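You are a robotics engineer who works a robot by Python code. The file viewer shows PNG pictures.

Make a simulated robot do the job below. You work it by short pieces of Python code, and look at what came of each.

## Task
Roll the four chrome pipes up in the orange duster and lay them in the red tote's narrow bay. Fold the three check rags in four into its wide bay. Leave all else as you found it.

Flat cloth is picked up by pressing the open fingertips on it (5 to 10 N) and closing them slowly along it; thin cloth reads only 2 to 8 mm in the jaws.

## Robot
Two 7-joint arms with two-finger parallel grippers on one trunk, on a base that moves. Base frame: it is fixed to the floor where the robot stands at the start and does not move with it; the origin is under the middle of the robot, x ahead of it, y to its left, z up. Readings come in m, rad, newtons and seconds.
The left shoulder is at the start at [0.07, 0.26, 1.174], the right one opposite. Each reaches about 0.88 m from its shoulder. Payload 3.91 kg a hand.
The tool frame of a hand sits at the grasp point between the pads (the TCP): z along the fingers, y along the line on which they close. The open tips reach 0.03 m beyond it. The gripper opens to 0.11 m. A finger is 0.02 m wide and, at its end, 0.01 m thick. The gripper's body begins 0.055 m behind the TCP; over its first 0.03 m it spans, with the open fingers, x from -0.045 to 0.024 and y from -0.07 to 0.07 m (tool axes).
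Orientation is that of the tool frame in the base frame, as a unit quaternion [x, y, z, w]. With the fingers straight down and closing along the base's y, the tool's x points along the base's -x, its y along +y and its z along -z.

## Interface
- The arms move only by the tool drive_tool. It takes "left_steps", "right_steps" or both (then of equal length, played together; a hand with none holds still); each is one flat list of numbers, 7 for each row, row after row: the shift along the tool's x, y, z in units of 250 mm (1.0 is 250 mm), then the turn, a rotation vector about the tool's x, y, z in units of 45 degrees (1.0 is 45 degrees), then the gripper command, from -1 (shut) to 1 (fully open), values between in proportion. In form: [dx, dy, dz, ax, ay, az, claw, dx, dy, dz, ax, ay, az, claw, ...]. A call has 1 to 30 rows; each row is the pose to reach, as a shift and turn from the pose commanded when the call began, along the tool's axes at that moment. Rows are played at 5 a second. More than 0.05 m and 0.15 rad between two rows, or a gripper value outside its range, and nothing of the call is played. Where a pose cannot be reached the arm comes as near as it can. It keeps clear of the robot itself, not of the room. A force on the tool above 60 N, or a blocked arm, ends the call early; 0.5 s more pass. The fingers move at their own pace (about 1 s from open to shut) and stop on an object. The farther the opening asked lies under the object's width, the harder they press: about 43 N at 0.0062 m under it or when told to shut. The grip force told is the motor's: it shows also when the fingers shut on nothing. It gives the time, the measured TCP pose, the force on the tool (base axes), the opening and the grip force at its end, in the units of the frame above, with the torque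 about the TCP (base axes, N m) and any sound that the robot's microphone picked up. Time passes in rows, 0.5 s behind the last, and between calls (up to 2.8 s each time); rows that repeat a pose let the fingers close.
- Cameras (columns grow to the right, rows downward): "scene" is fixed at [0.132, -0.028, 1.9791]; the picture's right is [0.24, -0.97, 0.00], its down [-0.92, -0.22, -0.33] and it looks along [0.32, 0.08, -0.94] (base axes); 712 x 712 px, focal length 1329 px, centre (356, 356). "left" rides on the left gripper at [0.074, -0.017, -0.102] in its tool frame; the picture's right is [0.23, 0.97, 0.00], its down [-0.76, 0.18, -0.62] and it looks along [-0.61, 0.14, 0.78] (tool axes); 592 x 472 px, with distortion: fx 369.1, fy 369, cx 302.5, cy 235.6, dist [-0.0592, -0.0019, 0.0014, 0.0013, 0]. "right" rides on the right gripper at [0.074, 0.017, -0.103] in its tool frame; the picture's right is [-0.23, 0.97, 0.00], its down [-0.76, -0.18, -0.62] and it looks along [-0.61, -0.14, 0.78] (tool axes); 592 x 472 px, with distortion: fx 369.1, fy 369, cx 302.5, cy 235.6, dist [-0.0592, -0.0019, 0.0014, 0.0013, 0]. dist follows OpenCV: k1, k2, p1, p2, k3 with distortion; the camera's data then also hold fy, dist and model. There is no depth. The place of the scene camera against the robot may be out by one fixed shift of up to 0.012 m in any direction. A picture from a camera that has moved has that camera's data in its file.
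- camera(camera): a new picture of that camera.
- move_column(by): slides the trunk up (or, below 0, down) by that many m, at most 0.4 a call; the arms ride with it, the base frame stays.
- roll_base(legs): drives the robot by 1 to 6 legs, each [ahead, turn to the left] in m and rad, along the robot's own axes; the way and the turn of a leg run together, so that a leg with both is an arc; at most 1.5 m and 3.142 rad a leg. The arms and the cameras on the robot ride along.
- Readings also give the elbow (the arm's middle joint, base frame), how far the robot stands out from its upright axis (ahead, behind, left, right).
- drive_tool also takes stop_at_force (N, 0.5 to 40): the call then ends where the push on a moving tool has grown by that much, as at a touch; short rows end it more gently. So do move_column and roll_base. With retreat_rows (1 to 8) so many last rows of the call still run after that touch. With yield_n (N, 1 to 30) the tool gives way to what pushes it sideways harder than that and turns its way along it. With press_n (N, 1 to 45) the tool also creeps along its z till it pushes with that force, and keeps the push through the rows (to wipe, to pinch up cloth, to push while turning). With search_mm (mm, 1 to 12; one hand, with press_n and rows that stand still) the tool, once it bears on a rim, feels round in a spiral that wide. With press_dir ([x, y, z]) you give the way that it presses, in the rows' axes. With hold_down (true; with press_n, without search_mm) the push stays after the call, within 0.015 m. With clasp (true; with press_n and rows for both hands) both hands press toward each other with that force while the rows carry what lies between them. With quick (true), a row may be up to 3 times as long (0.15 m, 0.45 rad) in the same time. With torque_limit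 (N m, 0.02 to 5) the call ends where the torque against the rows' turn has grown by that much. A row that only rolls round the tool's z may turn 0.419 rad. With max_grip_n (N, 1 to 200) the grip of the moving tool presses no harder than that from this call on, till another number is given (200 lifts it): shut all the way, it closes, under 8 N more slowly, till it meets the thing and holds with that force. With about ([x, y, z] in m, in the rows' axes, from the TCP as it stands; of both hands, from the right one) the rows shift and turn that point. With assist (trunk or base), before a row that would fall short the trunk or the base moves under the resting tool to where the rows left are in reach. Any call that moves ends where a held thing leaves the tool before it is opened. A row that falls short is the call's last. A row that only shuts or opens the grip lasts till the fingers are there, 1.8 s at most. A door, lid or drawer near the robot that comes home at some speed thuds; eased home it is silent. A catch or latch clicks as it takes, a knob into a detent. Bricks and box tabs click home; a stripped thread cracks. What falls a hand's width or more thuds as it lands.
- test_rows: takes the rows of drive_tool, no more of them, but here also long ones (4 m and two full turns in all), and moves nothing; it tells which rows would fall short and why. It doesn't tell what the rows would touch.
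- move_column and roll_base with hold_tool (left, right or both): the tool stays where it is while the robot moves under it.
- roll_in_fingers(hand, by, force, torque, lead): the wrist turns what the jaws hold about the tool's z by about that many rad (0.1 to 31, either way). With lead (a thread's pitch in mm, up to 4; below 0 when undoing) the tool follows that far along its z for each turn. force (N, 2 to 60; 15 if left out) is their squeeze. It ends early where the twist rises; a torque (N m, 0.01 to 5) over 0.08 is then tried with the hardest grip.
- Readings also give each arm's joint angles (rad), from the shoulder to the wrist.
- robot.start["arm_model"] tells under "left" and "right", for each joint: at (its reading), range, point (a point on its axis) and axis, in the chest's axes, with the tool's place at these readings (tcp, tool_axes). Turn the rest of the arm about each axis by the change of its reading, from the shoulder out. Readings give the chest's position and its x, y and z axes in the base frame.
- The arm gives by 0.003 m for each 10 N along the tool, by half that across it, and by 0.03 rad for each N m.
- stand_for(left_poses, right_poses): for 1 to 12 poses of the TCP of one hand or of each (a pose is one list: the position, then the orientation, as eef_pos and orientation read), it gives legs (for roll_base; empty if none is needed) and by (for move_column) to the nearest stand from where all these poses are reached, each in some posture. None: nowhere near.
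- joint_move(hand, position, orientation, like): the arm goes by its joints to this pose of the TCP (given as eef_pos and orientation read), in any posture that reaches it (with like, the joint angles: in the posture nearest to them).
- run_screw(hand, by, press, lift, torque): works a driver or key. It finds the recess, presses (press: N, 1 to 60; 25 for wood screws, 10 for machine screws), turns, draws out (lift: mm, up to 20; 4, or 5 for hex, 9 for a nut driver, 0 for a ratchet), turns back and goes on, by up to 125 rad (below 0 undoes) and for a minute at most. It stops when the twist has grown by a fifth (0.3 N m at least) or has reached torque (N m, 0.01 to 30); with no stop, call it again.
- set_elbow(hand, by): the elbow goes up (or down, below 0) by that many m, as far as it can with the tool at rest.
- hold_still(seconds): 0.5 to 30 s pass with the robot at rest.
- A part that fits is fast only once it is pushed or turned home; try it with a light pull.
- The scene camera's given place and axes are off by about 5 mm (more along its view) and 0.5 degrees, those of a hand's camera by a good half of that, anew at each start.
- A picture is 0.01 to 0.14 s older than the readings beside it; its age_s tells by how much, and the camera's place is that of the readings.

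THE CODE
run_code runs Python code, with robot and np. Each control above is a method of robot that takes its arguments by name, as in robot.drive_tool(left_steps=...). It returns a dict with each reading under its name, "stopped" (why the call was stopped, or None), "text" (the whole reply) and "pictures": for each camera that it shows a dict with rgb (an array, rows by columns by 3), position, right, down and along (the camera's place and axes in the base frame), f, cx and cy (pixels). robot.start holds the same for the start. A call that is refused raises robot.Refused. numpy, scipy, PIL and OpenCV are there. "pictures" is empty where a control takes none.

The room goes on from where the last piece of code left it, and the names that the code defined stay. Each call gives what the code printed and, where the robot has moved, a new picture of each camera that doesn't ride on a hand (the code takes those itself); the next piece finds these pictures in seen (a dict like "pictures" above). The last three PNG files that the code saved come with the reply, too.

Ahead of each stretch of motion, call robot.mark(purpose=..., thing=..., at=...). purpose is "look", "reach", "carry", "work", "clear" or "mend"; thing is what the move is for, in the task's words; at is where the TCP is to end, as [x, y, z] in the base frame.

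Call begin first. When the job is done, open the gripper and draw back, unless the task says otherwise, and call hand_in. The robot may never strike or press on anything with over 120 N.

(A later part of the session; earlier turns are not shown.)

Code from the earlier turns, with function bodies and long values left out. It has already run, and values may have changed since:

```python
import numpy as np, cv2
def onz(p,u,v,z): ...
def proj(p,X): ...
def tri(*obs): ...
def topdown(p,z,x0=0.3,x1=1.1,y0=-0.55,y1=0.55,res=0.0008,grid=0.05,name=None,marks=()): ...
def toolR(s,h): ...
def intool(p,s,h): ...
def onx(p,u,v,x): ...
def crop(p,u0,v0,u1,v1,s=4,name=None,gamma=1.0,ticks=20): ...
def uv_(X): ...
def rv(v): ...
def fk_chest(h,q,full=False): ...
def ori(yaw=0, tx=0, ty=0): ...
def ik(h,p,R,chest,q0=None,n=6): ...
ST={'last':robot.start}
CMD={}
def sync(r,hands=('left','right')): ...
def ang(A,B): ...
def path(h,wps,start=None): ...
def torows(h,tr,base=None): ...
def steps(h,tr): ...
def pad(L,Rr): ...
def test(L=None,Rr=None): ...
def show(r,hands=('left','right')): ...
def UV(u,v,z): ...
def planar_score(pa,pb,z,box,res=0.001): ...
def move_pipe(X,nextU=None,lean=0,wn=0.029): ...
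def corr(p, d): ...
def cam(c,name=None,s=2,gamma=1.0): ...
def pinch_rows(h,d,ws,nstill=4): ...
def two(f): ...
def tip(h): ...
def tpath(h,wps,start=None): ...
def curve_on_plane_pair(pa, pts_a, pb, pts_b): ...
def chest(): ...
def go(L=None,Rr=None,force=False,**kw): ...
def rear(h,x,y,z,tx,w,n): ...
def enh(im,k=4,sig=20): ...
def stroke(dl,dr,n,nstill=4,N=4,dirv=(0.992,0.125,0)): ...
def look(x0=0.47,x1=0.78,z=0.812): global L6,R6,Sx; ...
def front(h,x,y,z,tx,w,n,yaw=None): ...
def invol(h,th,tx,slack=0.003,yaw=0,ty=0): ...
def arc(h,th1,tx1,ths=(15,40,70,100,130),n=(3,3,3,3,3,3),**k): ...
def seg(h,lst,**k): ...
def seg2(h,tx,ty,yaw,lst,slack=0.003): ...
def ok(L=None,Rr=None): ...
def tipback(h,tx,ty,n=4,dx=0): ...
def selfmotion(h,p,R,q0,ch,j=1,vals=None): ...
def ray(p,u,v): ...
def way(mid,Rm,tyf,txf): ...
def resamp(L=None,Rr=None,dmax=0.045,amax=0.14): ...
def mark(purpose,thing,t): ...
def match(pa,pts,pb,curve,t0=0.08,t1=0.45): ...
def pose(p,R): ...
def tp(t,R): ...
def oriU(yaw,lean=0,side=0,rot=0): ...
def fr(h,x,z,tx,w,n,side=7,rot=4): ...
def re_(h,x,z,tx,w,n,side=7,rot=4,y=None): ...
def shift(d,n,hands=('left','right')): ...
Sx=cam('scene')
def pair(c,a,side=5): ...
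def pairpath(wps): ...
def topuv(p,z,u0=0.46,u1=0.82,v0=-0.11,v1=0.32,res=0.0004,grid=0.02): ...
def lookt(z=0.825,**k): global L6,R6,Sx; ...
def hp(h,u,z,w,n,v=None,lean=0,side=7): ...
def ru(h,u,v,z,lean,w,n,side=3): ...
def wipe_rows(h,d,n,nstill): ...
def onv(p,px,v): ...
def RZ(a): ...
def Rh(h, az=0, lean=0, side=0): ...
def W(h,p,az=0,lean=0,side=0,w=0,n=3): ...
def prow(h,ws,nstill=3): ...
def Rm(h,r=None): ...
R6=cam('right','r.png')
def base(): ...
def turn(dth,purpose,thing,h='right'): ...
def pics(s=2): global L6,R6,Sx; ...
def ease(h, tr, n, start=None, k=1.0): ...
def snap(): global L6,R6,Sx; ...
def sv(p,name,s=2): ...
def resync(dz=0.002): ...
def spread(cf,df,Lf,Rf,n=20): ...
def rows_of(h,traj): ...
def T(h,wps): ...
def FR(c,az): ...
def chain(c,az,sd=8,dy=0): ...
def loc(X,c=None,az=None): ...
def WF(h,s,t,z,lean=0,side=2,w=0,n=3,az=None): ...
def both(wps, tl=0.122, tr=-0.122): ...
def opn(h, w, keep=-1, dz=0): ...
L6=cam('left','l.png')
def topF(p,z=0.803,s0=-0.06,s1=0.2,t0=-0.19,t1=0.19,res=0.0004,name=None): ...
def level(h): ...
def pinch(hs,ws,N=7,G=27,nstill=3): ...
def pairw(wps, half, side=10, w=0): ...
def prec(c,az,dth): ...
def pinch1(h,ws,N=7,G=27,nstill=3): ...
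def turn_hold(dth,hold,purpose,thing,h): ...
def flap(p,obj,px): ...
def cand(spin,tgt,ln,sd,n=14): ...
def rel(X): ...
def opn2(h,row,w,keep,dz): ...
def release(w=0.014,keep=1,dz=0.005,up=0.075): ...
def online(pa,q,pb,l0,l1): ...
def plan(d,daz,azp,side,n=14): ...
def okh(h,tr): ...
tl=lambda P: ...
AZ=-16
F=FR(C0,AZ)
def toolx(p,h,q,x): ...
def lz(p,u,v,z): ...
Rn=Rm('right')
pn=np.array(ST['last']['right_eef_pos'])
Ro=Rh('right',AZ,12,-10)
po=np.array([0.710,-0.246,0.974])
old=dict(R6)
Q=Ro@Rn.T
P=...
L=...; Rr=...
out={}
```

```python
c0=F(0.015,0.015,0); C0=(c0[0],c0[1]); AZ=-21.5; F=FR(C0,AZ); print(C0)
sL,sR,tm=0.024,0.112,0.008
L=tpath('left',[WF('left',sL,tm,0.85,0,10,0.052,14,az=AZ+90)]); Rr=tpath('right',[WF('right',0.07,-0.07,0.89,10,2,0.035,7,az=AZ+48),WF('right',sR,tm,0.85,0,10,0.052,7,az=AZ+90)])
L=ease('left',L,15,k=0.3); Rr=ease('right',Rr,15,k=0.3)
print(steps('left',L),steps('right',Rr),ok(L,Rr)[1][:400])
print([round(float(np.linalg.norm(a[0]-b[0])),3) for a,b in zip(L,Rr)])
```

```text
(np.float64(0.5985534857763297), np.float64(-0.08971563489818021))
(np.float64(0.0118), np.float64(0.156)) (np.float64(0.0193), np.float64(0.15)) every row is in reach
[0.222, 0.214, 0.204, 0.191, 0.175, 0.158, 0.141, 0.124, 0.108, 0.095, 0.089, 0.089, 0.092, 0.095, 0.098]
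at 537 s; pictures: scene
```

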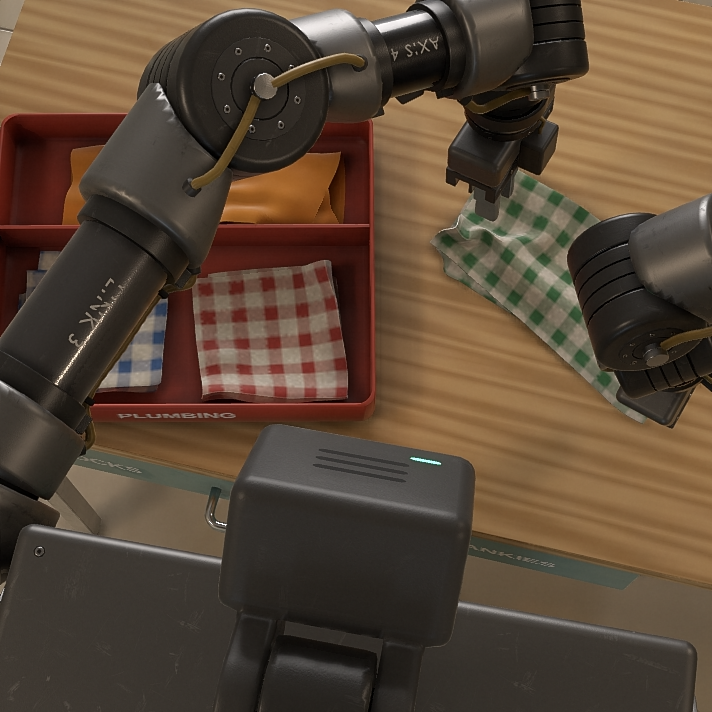

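```python
L=tpath('left',[WF('left',0.03,0.06,0.875,-2,9,0.04,8,az=AZ+55),WF('left',sL,tm,0.85,0,10,0.052,7,az=AZ+90)]); Rr=tpath('right',[WF('right',0.095,-0.075,0.885,8,4,0.04,8,az=AZ+53),WF('right',sR,tm,0.85,0,10,0.052,7,az=AZ+90)])
L=ease('left',L,16,k=0.25); Rr=ease('right',Rr,16,k=0.25)
print(steps('left',L),steps('right',Rr),[round(float(np.linalg.norm(a[0]-b[0])),3) for a,b in zip(L,Rr)])
mark('reach','green check rag (mid-line, second fold)',L)
r=go(L,Rr)
snap(); topF(Sx,s0=-0.06,s1=0.2,name='b.png'); topF(L6,s0=-0.06,s1=0.2,z=0.806,name='c.png'); topF(R6,s0=-0.06,s1=0.2,z=0.806,name='a.png')
```

```text
(np.float64(0.011), np.float64(0.134)) (np.float64(0.0172), np.float64(0.146)) [0.223, 0.216, 0.209, 0.199, 0.189, 0.18, 0.17, 0.162, 0.152, 0.137, 0.122, 0.109, 0.102, 0.098, 0.098, 0.098]
t 540.8 stopped: None | ["left joints allow a turn about the tool's z of: [5.934, -0.349]", "right joints allow a turn about the tool's z of: [3.142, -3.142]"]
  left [ 0.619 -0.088  0.878] err [ 0.     0.001 -0.002] 0.005 F [-0.6, 0.3, -0.3] w 0.0524 0.1 q [1.473, -0.26, -1.724, 1.262, -1.339, -0.204, 2.648]
  right [ 0.71  -0.125  0.878] err [-0.     0.    -0.002] 0.009 F [-0.4, 0.0, -0.1] w 0.0509 0.1 q [1.705, 0.199, -2.222, 1.281, -0.993, 0.473, 0.003]
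at 541 s; pictures: scene, b.png, c.png, a.png
```

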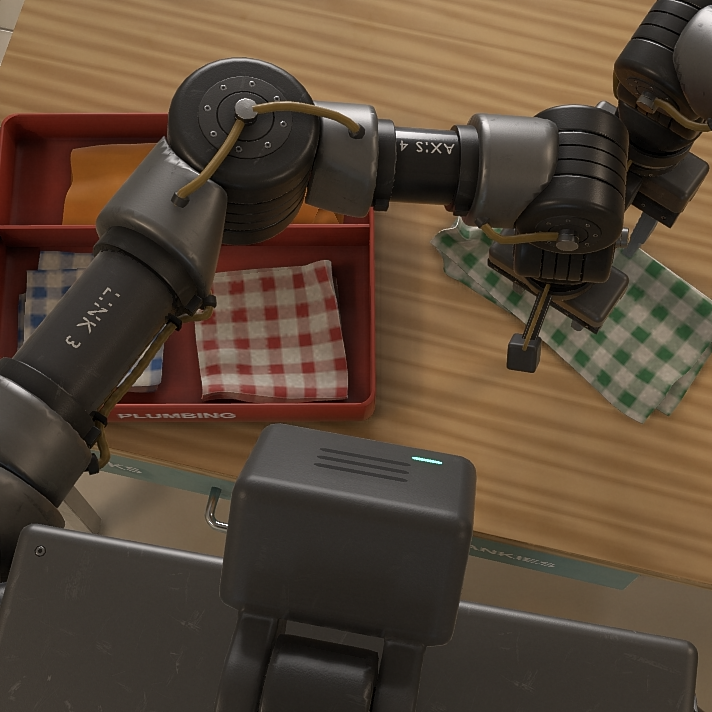

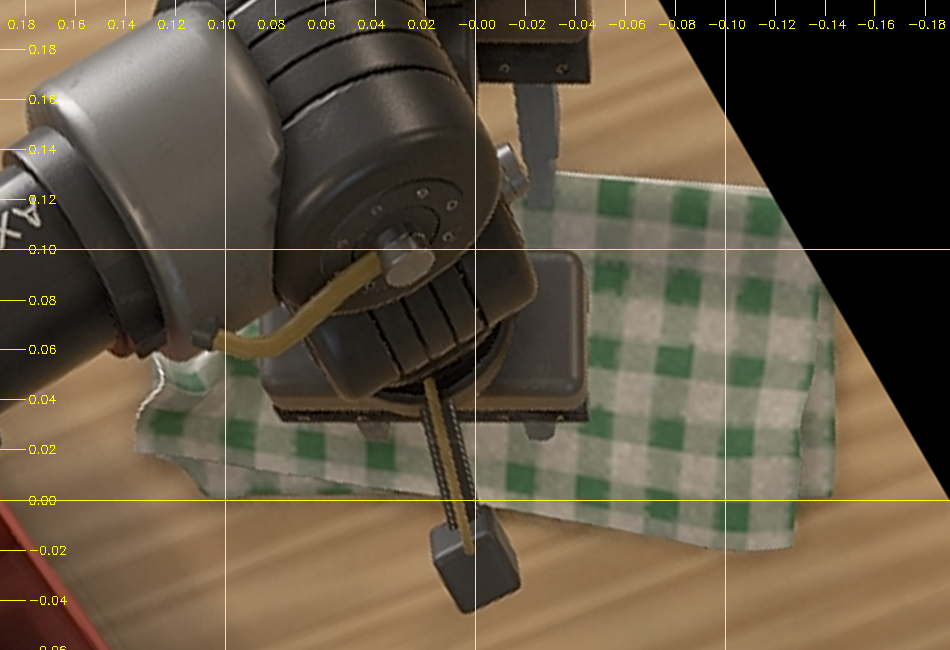

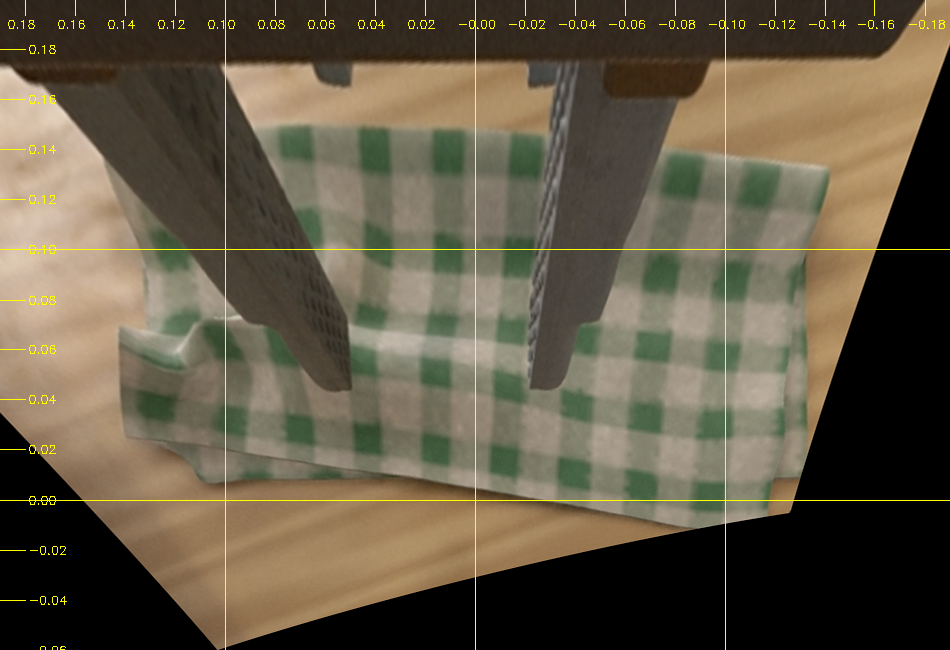

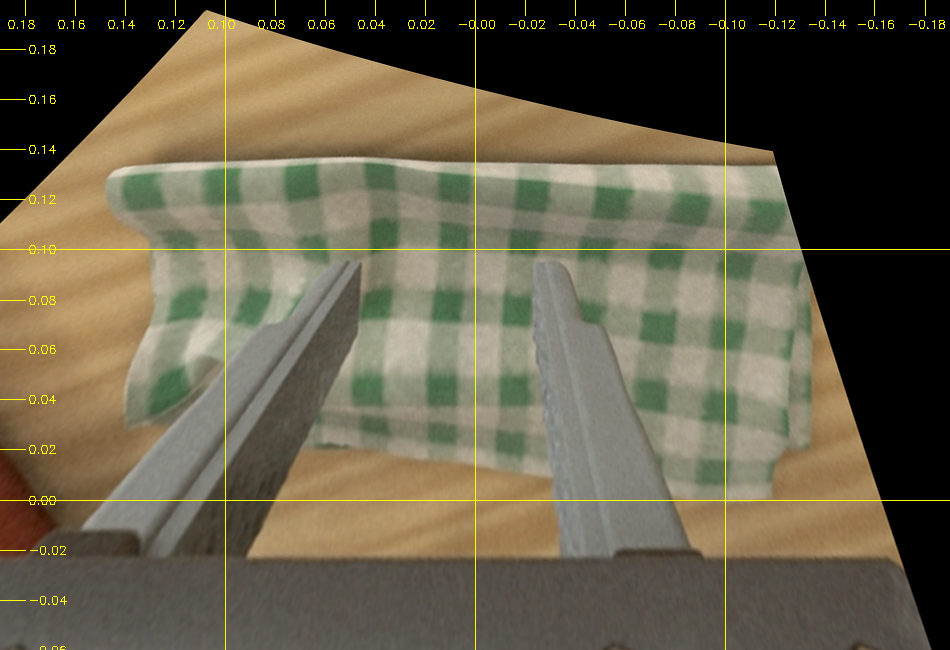

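```python
sL,sR,tm=0.026,0.113,0.007
L=ease('left',tpath('left',[WF('left',sL,tm,0.8085,0,10,0.052,4,az=AZ+90)]),5,k=0.7); Rr=ease('right',tpath('right',[WF('right',sR,tm,0.8085,0,10,0.052,4,az=AZ+90)]),5,k=0.7)
mark('reach','green check rag (mid-line, second fold)',L)
r=go(L,Rr)
mark('work','green check rag (pinch the mid-line)',L)
r=pinch(('left','right'),(0.044,0.036,0.028,0.02,0.012,0,0),N=10)
snap(); crop(L6,60,0,560,300,2,'c.png',0.7); crop(R6,60,0,560,300,2,'a.png',0.7)
```

```text
t 542.3 stopped: None | ["left joints allow a turn about the tool's z of: [5.934, -0.524]", "right joints allow a turn about the tool's z of: [3.316, -3.142]"]
  left [ 0.621 -0.089  0.836] err [ 0.001  0.002 -0.002] 0.005 F [-0.4, 0.2, -0.4] w 0.0524 0.0 q [1.4, -0.276, -1.78, 1.182, -1.269, -0.239, 2.581]
  right [ 0.711 -0.126  0.836] err [-0.     0.    -0.002] 0.009 F [-0.1, 0.2, 0.2] w 0.0509 0.1 q [1.6, 0.19, -2.19, 1.196, -1.004, 0.419, -0.056]
t 546.5 stopped: None | ["left joints allow a turn about the tool's z of: [5.934, -0.524]", "right joints allow a turn about the tool's z of: [3.316, -3.142]"]
  left [ 0.622 -0.09   0.834] err [ 0.001  0.001 -0.004] 0.004 F [-1.3, 0.7, 11.6] w 0.0025 26.7 q [1.391, -0.279, -1.784, 1.162, -1.258, -0.243, 2.562]
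  right [ 0.708 -0.124  0.834] err [-0.003  0.002 -0.004] 0.006 F [-2.2, -0.6, 10.8] w 0.0072 25.8 q [1.593, 0.178, -2.194, 1.182, -1.011, 0.419, -0.059]
at 547 s; pictures: scene, c.png, a.png
```

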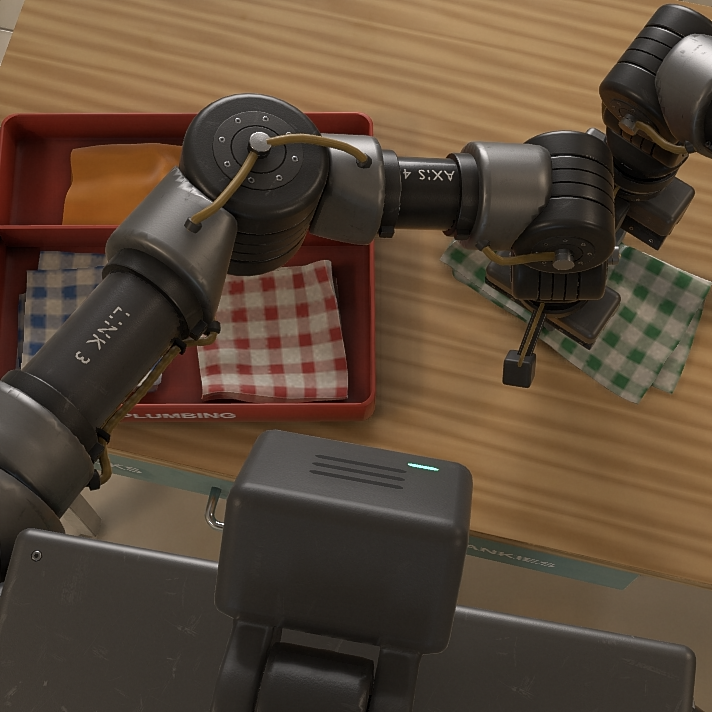

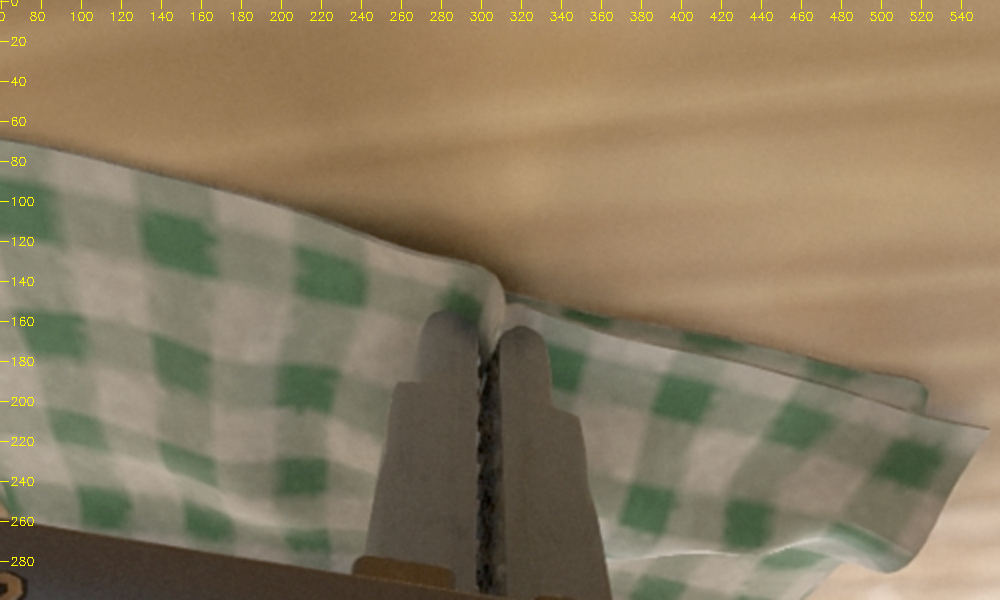

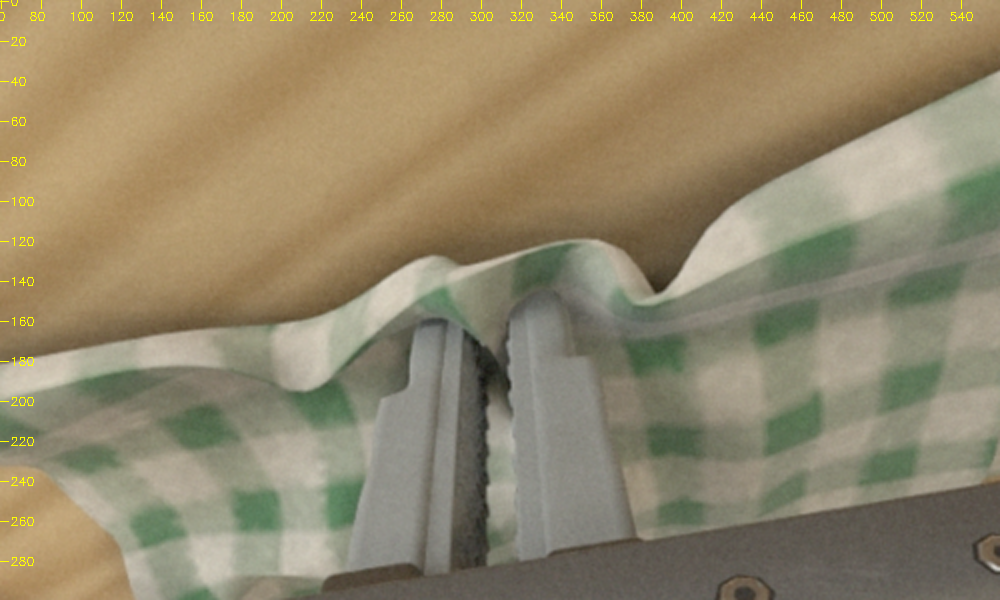

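```python
snap(); topF(Sx,s0=-0.06,s1=0.2,name='b.png'); topF(L6,s0=-0.06,s1=0.2,z=0.804,name='c.png'); crop(L6,240,100,400,220,6,'a.png',0.6)
print(loc(tip('left')),loc(tip('right')))
```

```text
[0.027 0.009 0.804] [0.109 0.008 0.804]
at 547 s; pictures: b.png, c.png, a.png
```

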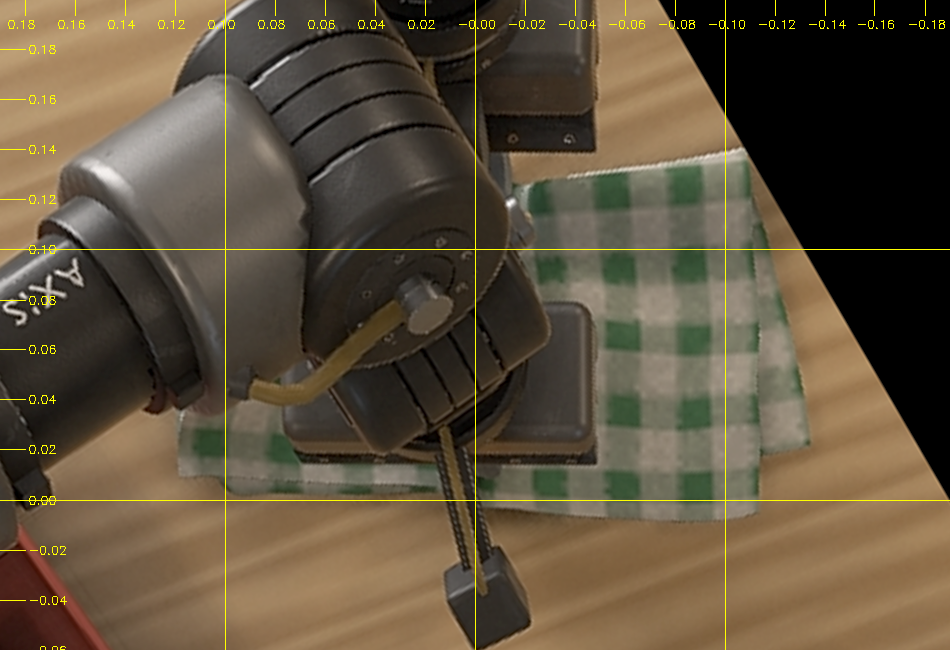

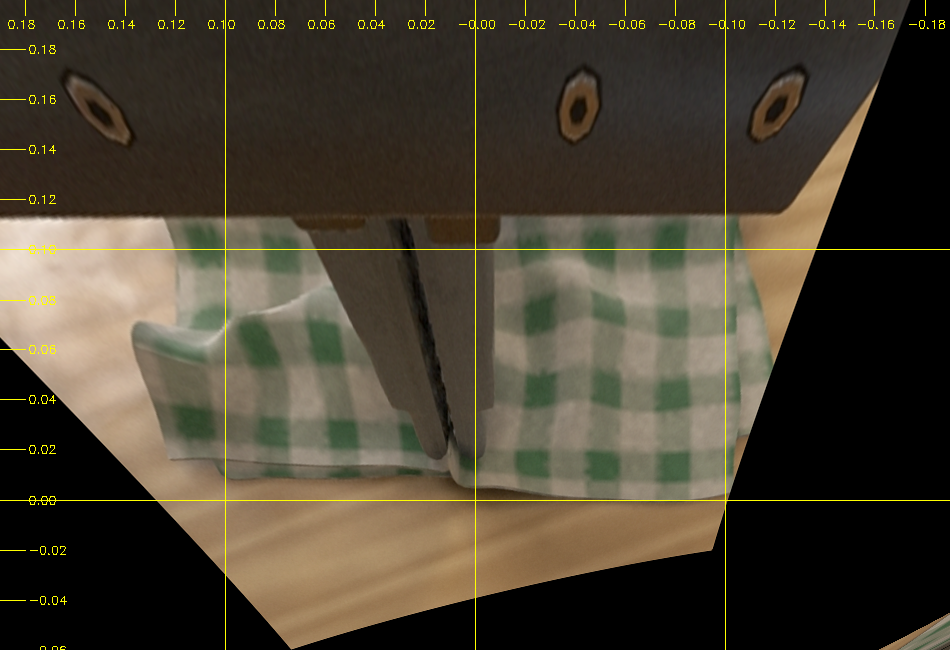

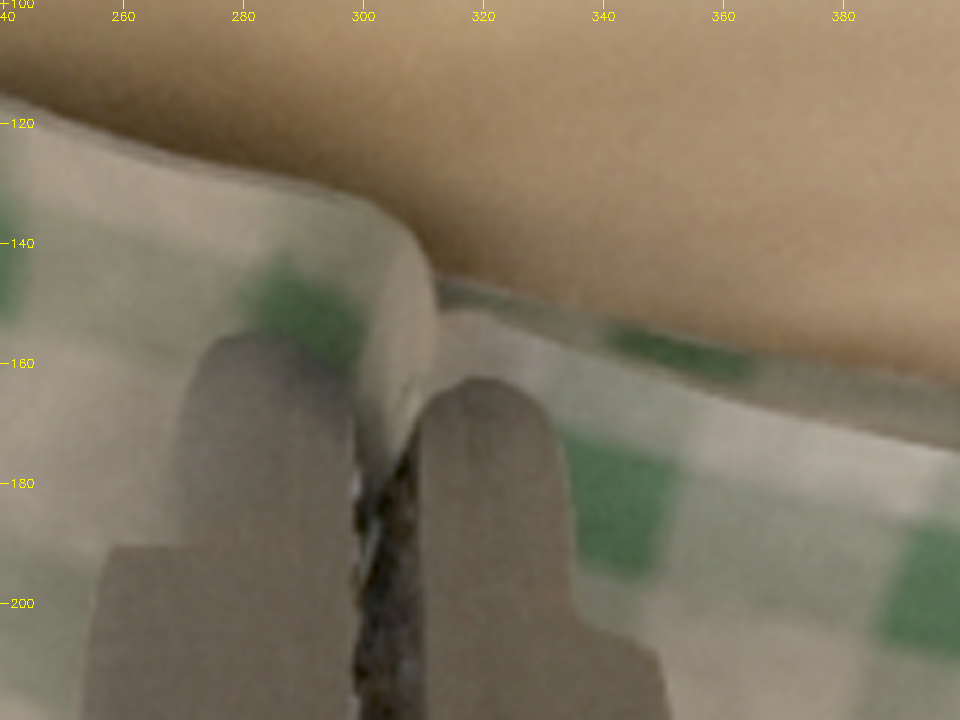

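```python
for s_,sd in ((0.035,10),(0.034,12),(0.032,12),(0.030,11)):
    L=tpath('left',[WF('left',0.027,0.007,0.811,0,10,0.02,1,az=AZ+90),WF('left',0.029,0.007,0.813,0,10,0.042,1,az=AZ+90),WF('left',s_,0.006,0.813,0,sd,0.058,2,az=AZ+90),WF('left',s_,0.006,0.8085,0,sd,0.058,1,az=AZ+90)])
    o_,txt=ok(L,None); print(s_,sd,txt[:200])
    if o_: break
mark('mend','green check rag (left pinch caught one layer)',L)
r=go(L,None)
snap(); crop(L6,140,40,480,280,3,'c.png',0.7)
r=pinch(('left',),(0.05,0.042,0.034,0.026,0.018,0.01,0,0),N=14)
snap(); crop(L6,140,40,480,280,3,'a.png',0.7);topF(Sx,s0=-0.06,s1=0.2,name='b.png')
```

```text
0.035 10 every row is in reach
t 547.9 stopped: None | ["left joints allow a turn about the tool's z of: [3.142, -0.524]"]
  left [ 0.628 -0.095  0.834] err [-0.    -0.    -0.004] 0.001 F [-0.8, 0.3, 1.3] w 0.0581 0.1 q [1.391, -0.298, -1.784, 1.11, -1.255, -0.225, 2.532]
t 551.6 stopped: None | ["left joints allow a turn about the tool's z of: [5.76, -0.698]"]
  left [ 0.628 -0.097  0.834] err [-0.    -0.002 -0.004] 0.007 F [-1.9, -1.3, 13.5] w 0.0122 22.8 q [1.388, -0.3, -1.78, 1.1, -1.248, -0.223, 2.52]
at 552 s; pictures: scene, c.png, a.png, b.png
```

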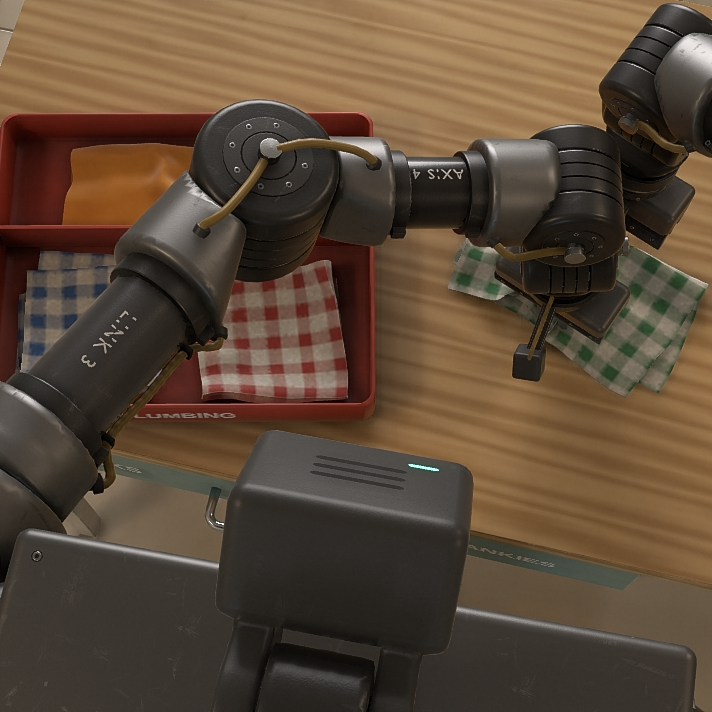

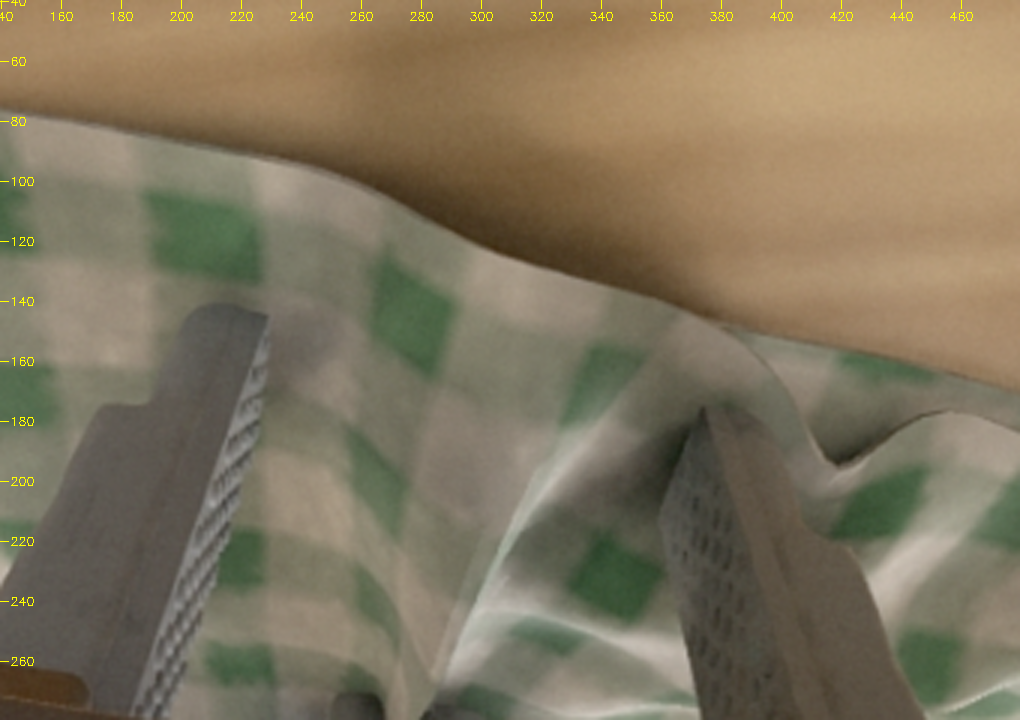

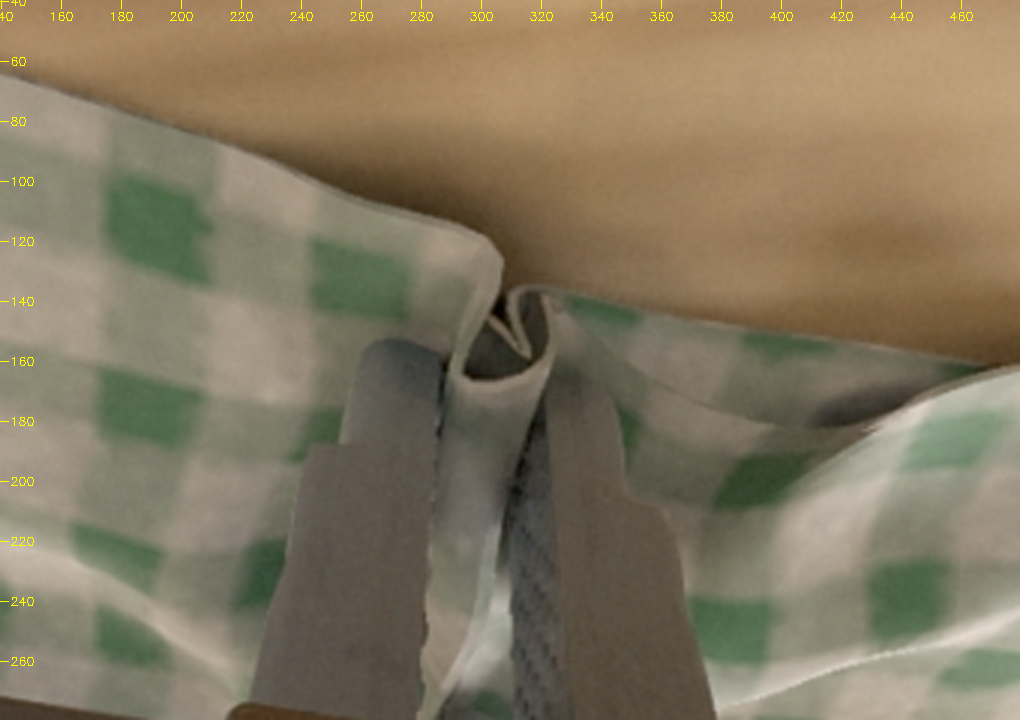

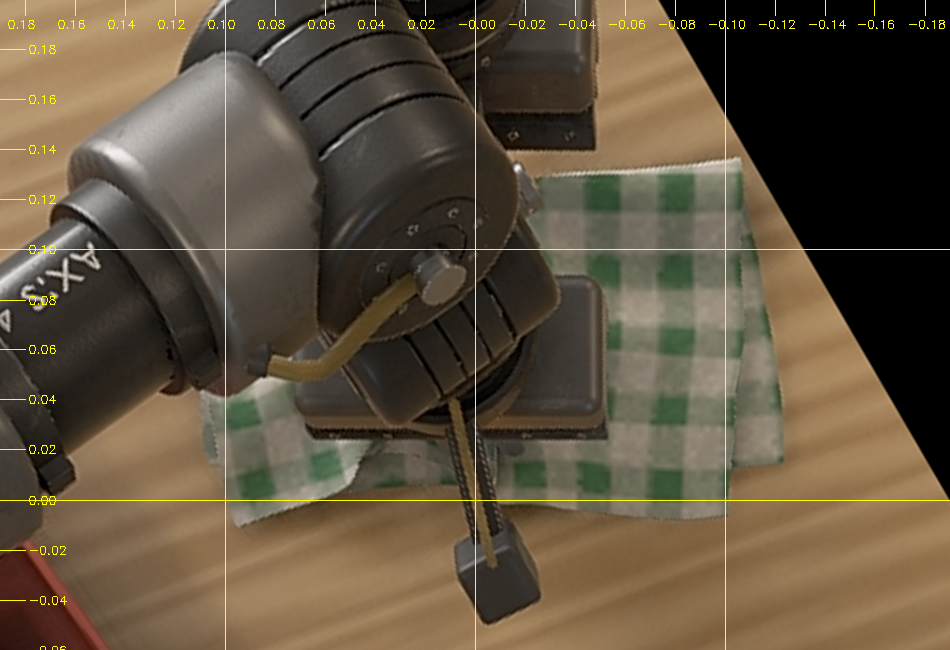

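```python
a,b=tip('left'),tip('right'); c0=(a+b)/2; HF=np.linalg.norm((a-b)[:2])/2; print(loc(a),loc(b),HF)
d=a-b; az0=np.degrees(np.arctan2(d[1],d[0]))-90; print(az0)
L,Rr=pairw([(c0+[0,0,0.004],az0,0,2),(c0+[0,0,0.03],az0,0,3),(c0+[0,0,0.135],az0,0,6)],HF+0.0005)
print(steps('left',L),ok(L,Rr)[1][:300])
mark('work','green check rag (second fold)',L)
r=go(L,Rr,max_grip_n=27)
snap(); crop(L6,100,0,500,300,3,'c.png',0.7); crop(R6,100,0,500,300,3,'a.png',0.7)
```

```text
[0.036 0.004 0.804] [0.109 0.008 0.804] 0.036966068990401973
71.85656297767511
(np.float64(0.0175), np.float64(0.011)) every row is in reach
t 554.2 stopped: None | ["left joints allow a turn about the tool's z of: [2.269, -0.175]", "right joints allow a turn about the tool's z of: [3.142, -3.142]"]
  left [ 0.629 -0.097  0.962] err [ 0.002  0.001 -0.006] 0.006 F [-0.7, -0.1, -0.7] w 0.0113 22.3 q [1.74, -0.302, -1.817, 1.302, -1.272, 0.07, 2.812]
  right [ 0.71  -0.126  0.964] err [ 0.001 -0.002 -0.005] 0.011 F [-0.4, 0.3, -0.8] w 0.0038 23.5 q [1.838, 0.22, -2.136, 1.325, -1.157, 0.553, -0.089]
OFF ['left']
at 556 s; pictures: scene, c.png, a.png
```

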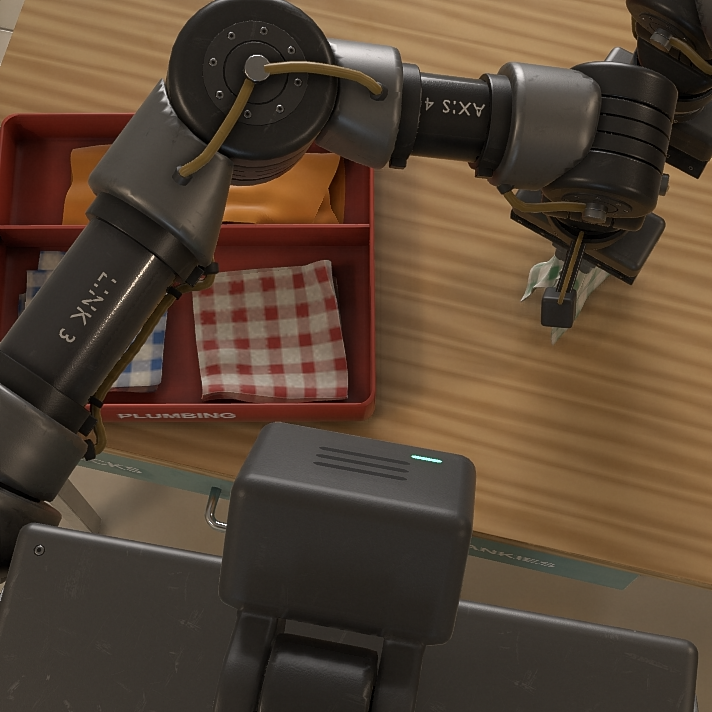

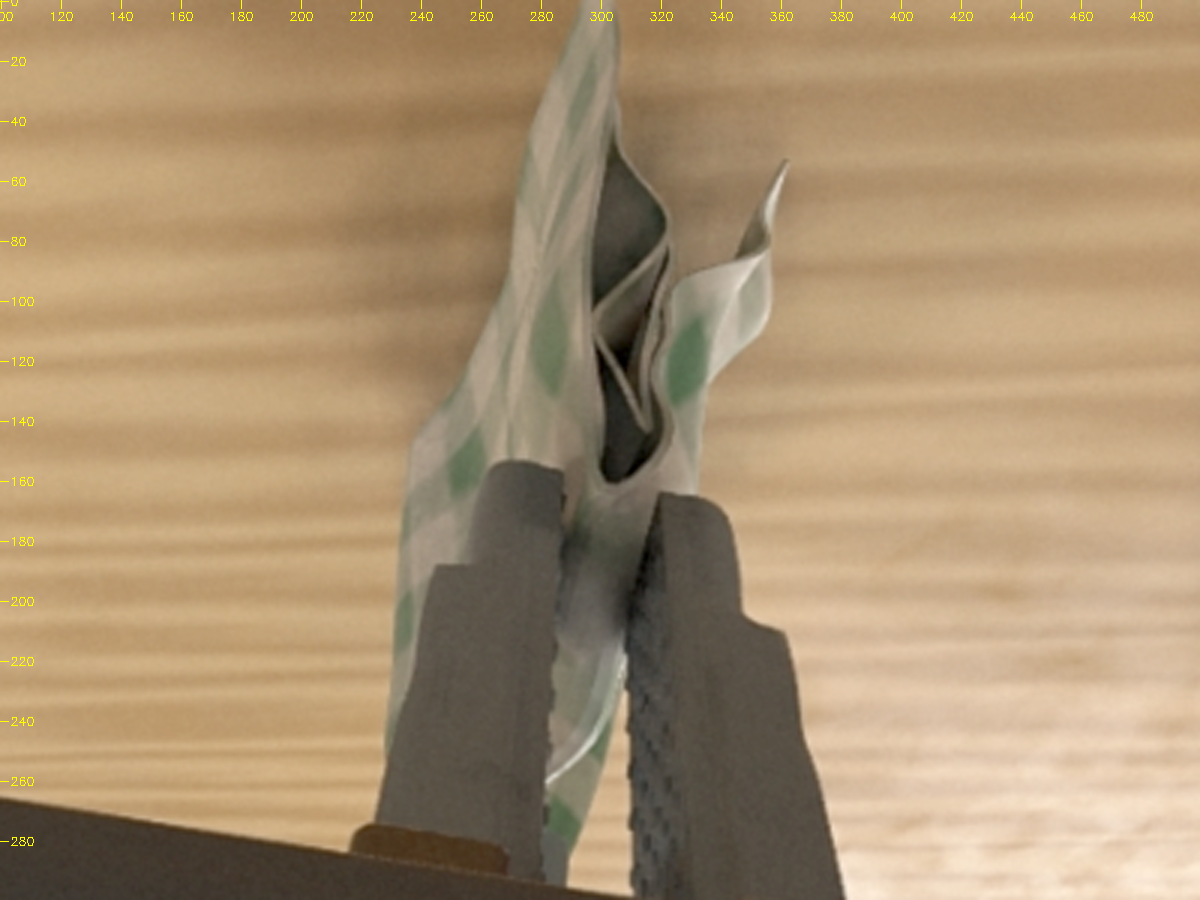

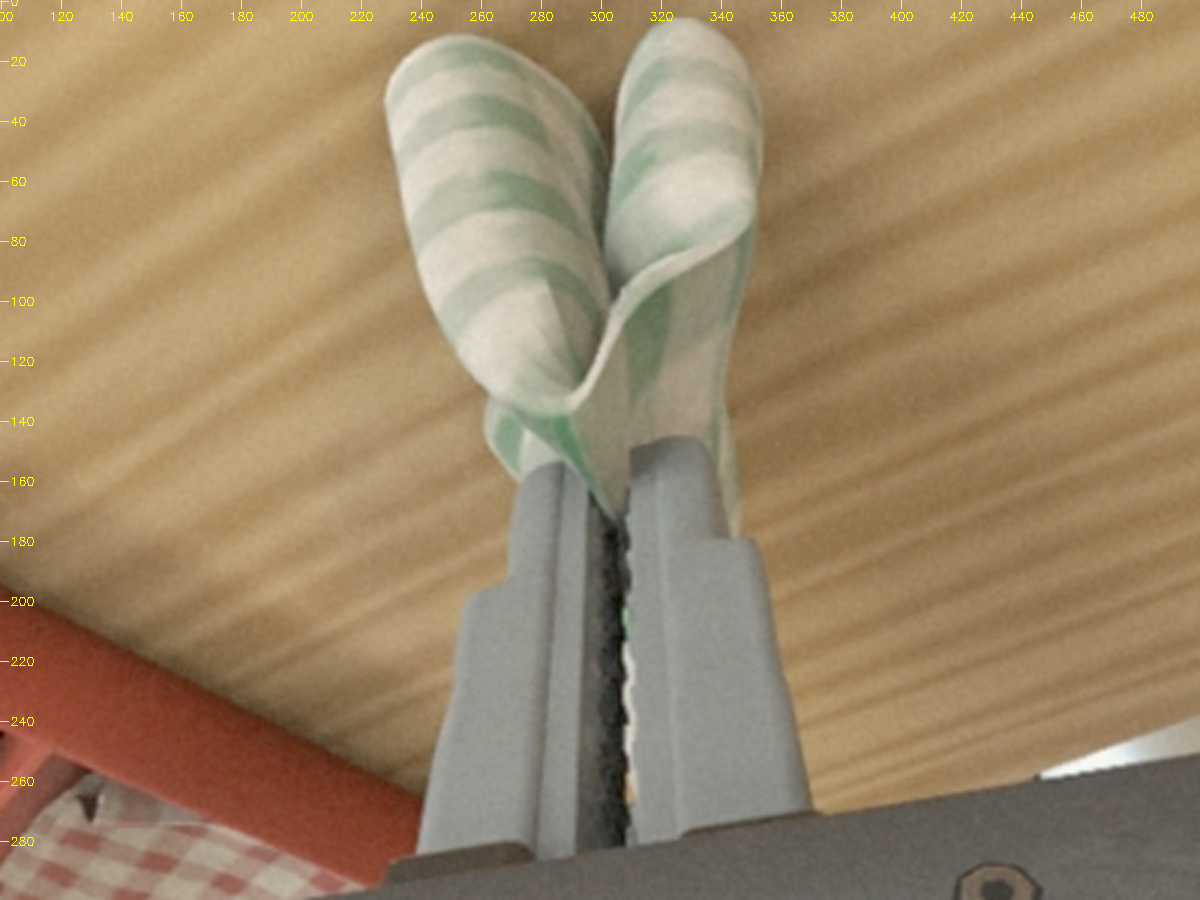

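```python
resync(); a,b=tip('left'),tip('right'); HF=np.linalg.norm((a-b)[:2])/2; print(a,b,HF,ST['last']['left_width'])
def carry(v):
    A=[((0.68,-0.02,0.985),45,5,7),(UV(0.712,v,0.982),14.5,12,8)]
    B=[(UV(0.703,v,0.959),14.5,12,2),(UV(0.655,v,0.95),14.5,12,3),(UV(0.61,v,0.912),14.5,12,3),(UV(0.585,v,0.882),14.5,11,2),(UV(0.56,v,0.859),14.5,10,2),(UV(0.543,v,0.846),14.5,9,2),(UV(0.532,v,0.839),14.5,8,1)]
    return A,B
for v in (0.105,0.085,0.065,0.045,0.02):
    A,B=carry(v); L,Rr=pairw(A+B,HF+0.001); print(v,ok(L,Rr)[1][:420])
topF
```

```text
[ 0.634 -0.098  0.935] [ 0.705 -0.124  0.937] 0.037554166288773214 0.0113
0.105 right hand would fall short: row 15, 16, 17, 18 (row 15: joint 2 at its end (1 is at the shoulder); short by 0.019 m and 0.035 rad; the last pose is in reach with the trunk moved by 0.2 m; with assist the robot looks for a place from which the rows are in reach)
0.085 every row is in reach
0.065 every row is in reach
0.045 every row is in reach
0.02 every row is in reach
at 556 s; pictures: scene
```

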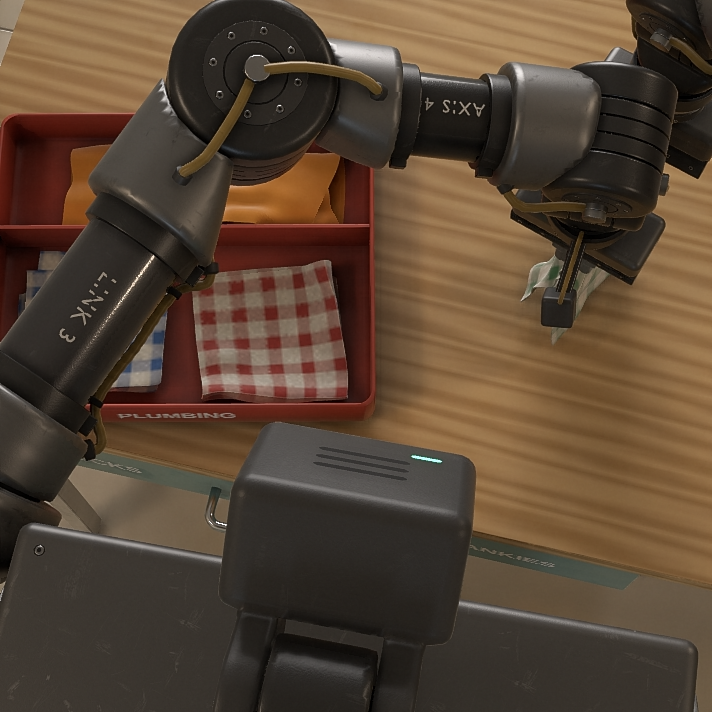

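```python
vv=0.088
A,B=carry(vv); L,Rr=pairw(A+B,HF+0.001); print(ok(L,Rr)[1][:300])
L,Rr=pairw(A,HF+0.001); L=ease('left',L,16,k=0.6); Rr=ease('right',Rr,16,k=0.6); print(steps('left',L),steps('right',Rr))
mark('carry','green check rag',L)
r=go(L,Rr)
snap(); crop(L6,100,0,500,300,3,'c.png',0.7); crop(R6,100,0,500,300,3,'a.png',0.7)
```

```text
every row is in reach
(np.float64(0.0488), np.float64(0.092)) (np.float64(0.044), np.float64(0.092))
t 560.1 stopped: None | ["left joints allow a turn about the tool's z of: [4.363, -1.571]", "right joints allow a turn about the tool's z of: [0.0, 0.0]"]
  left [0.654 0.295 1.01 ] err [ 0.001 -0.001 -0.001] 0.005 F [-0.6, -0.8, -1.1] w 0.0032 26.1 q [1.951, 0.716, -2.007, 1.908, -1.093, 0.045, 1.354]
  right [0.676 0.21  1.008] err [ 0.001 -0.002 -0.003] 0.008 F [-0.6, 1.0, 0.4] w 0.0036 24.0 q [1.756, -0.407, -1.777, 0.855, -1.206, 0.197, 1.126]
at 561 s; pictures: scene, c.png, a.png
```

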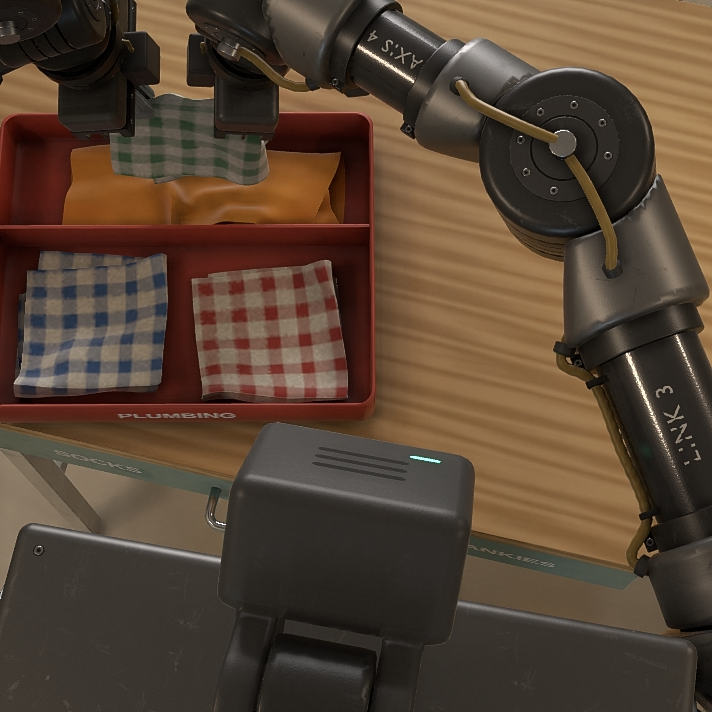

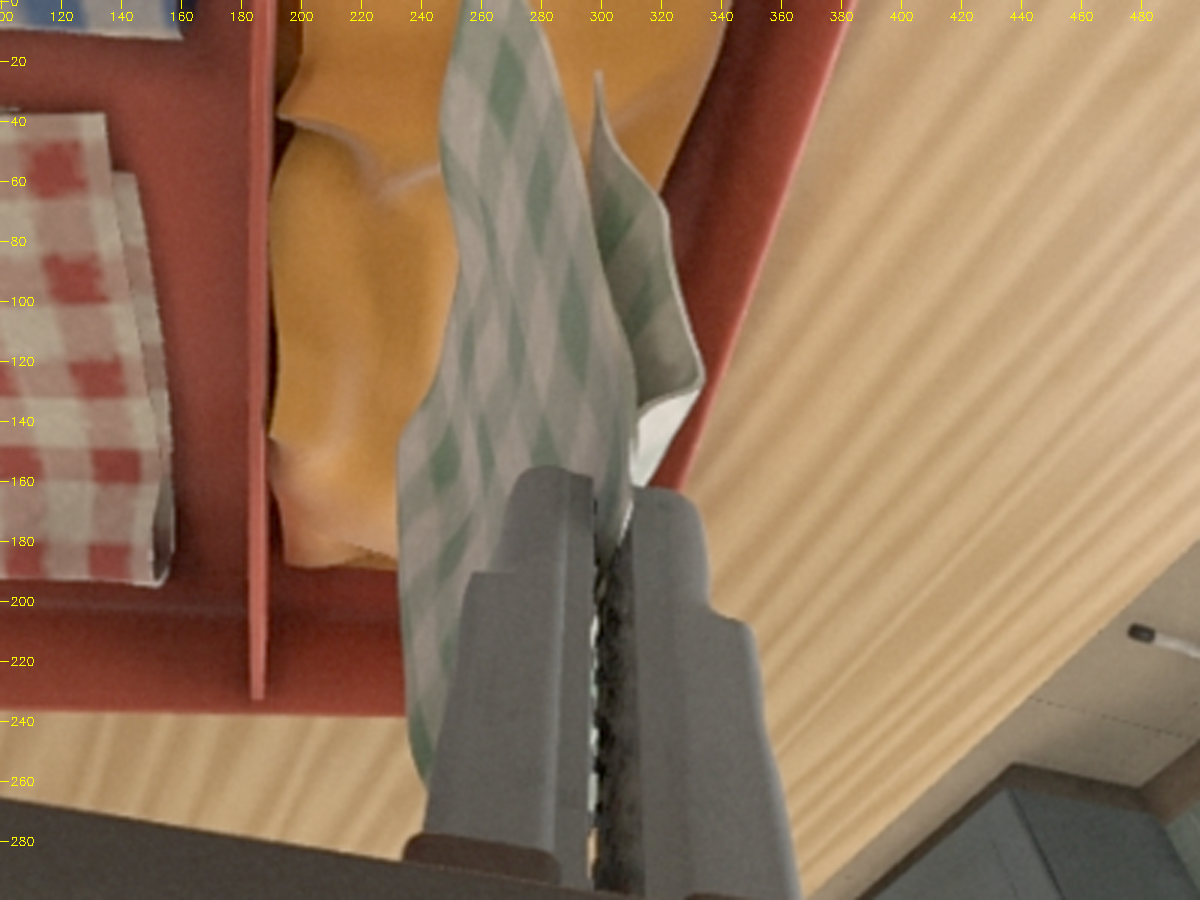

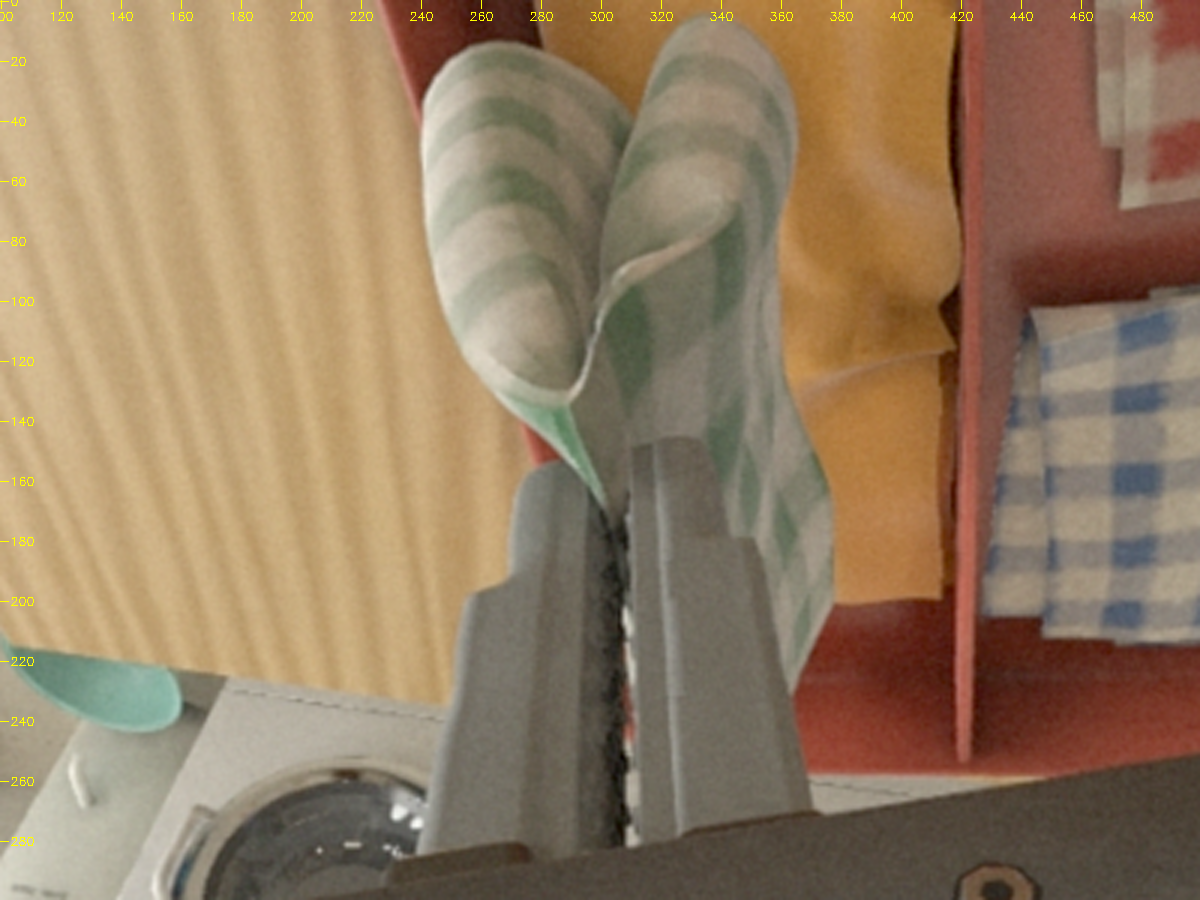

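```python
crop(Sx,90,80,300,240,5,'b.png',0.7)
for a in (((R6,335,6),(Sx,268,174)),((R6,265,14),(Sx,266,150))):
    X,e=tri(*a); print(X,e,uv_(X))
print('divider',[ (X,e,uv_(X)) for X,e in [tri((L6,185,232),(Sx,369,227))]], tri((R6,421,252),(Sx,-3,228)))
for n,q in (('red far',((L6,134,38),(Sx,191,279))),('blue',((R6,444,103),(Sx,167,254)))):
    X,e=tri(*q); print(n,X,e,uv_(X))
```

```text
[0.683 0.196 0.841] [0.003, 0.003] [0.71  0.028 0.841]
[0.736 0.218 0.793] [0.0081, 0.0081] [0.767 0.037 0.793]
divider [(array([0.656, 0.087, 0.838]), [0.0036, 0.0036], array([ 0.658, -0.072,  0.838]))] (array([0.569, 0.429, 0.838]), [0.0022, 0.0022])
red far [0.578 0.243 0.799] [0.0025, 0.0025] [0.619 0.098 0.799]
blue [0.592 0.273 0.808] [0.0012, 0.0012] [0.64  0.124 0.808]
at 561 s; pictures: b.png
```

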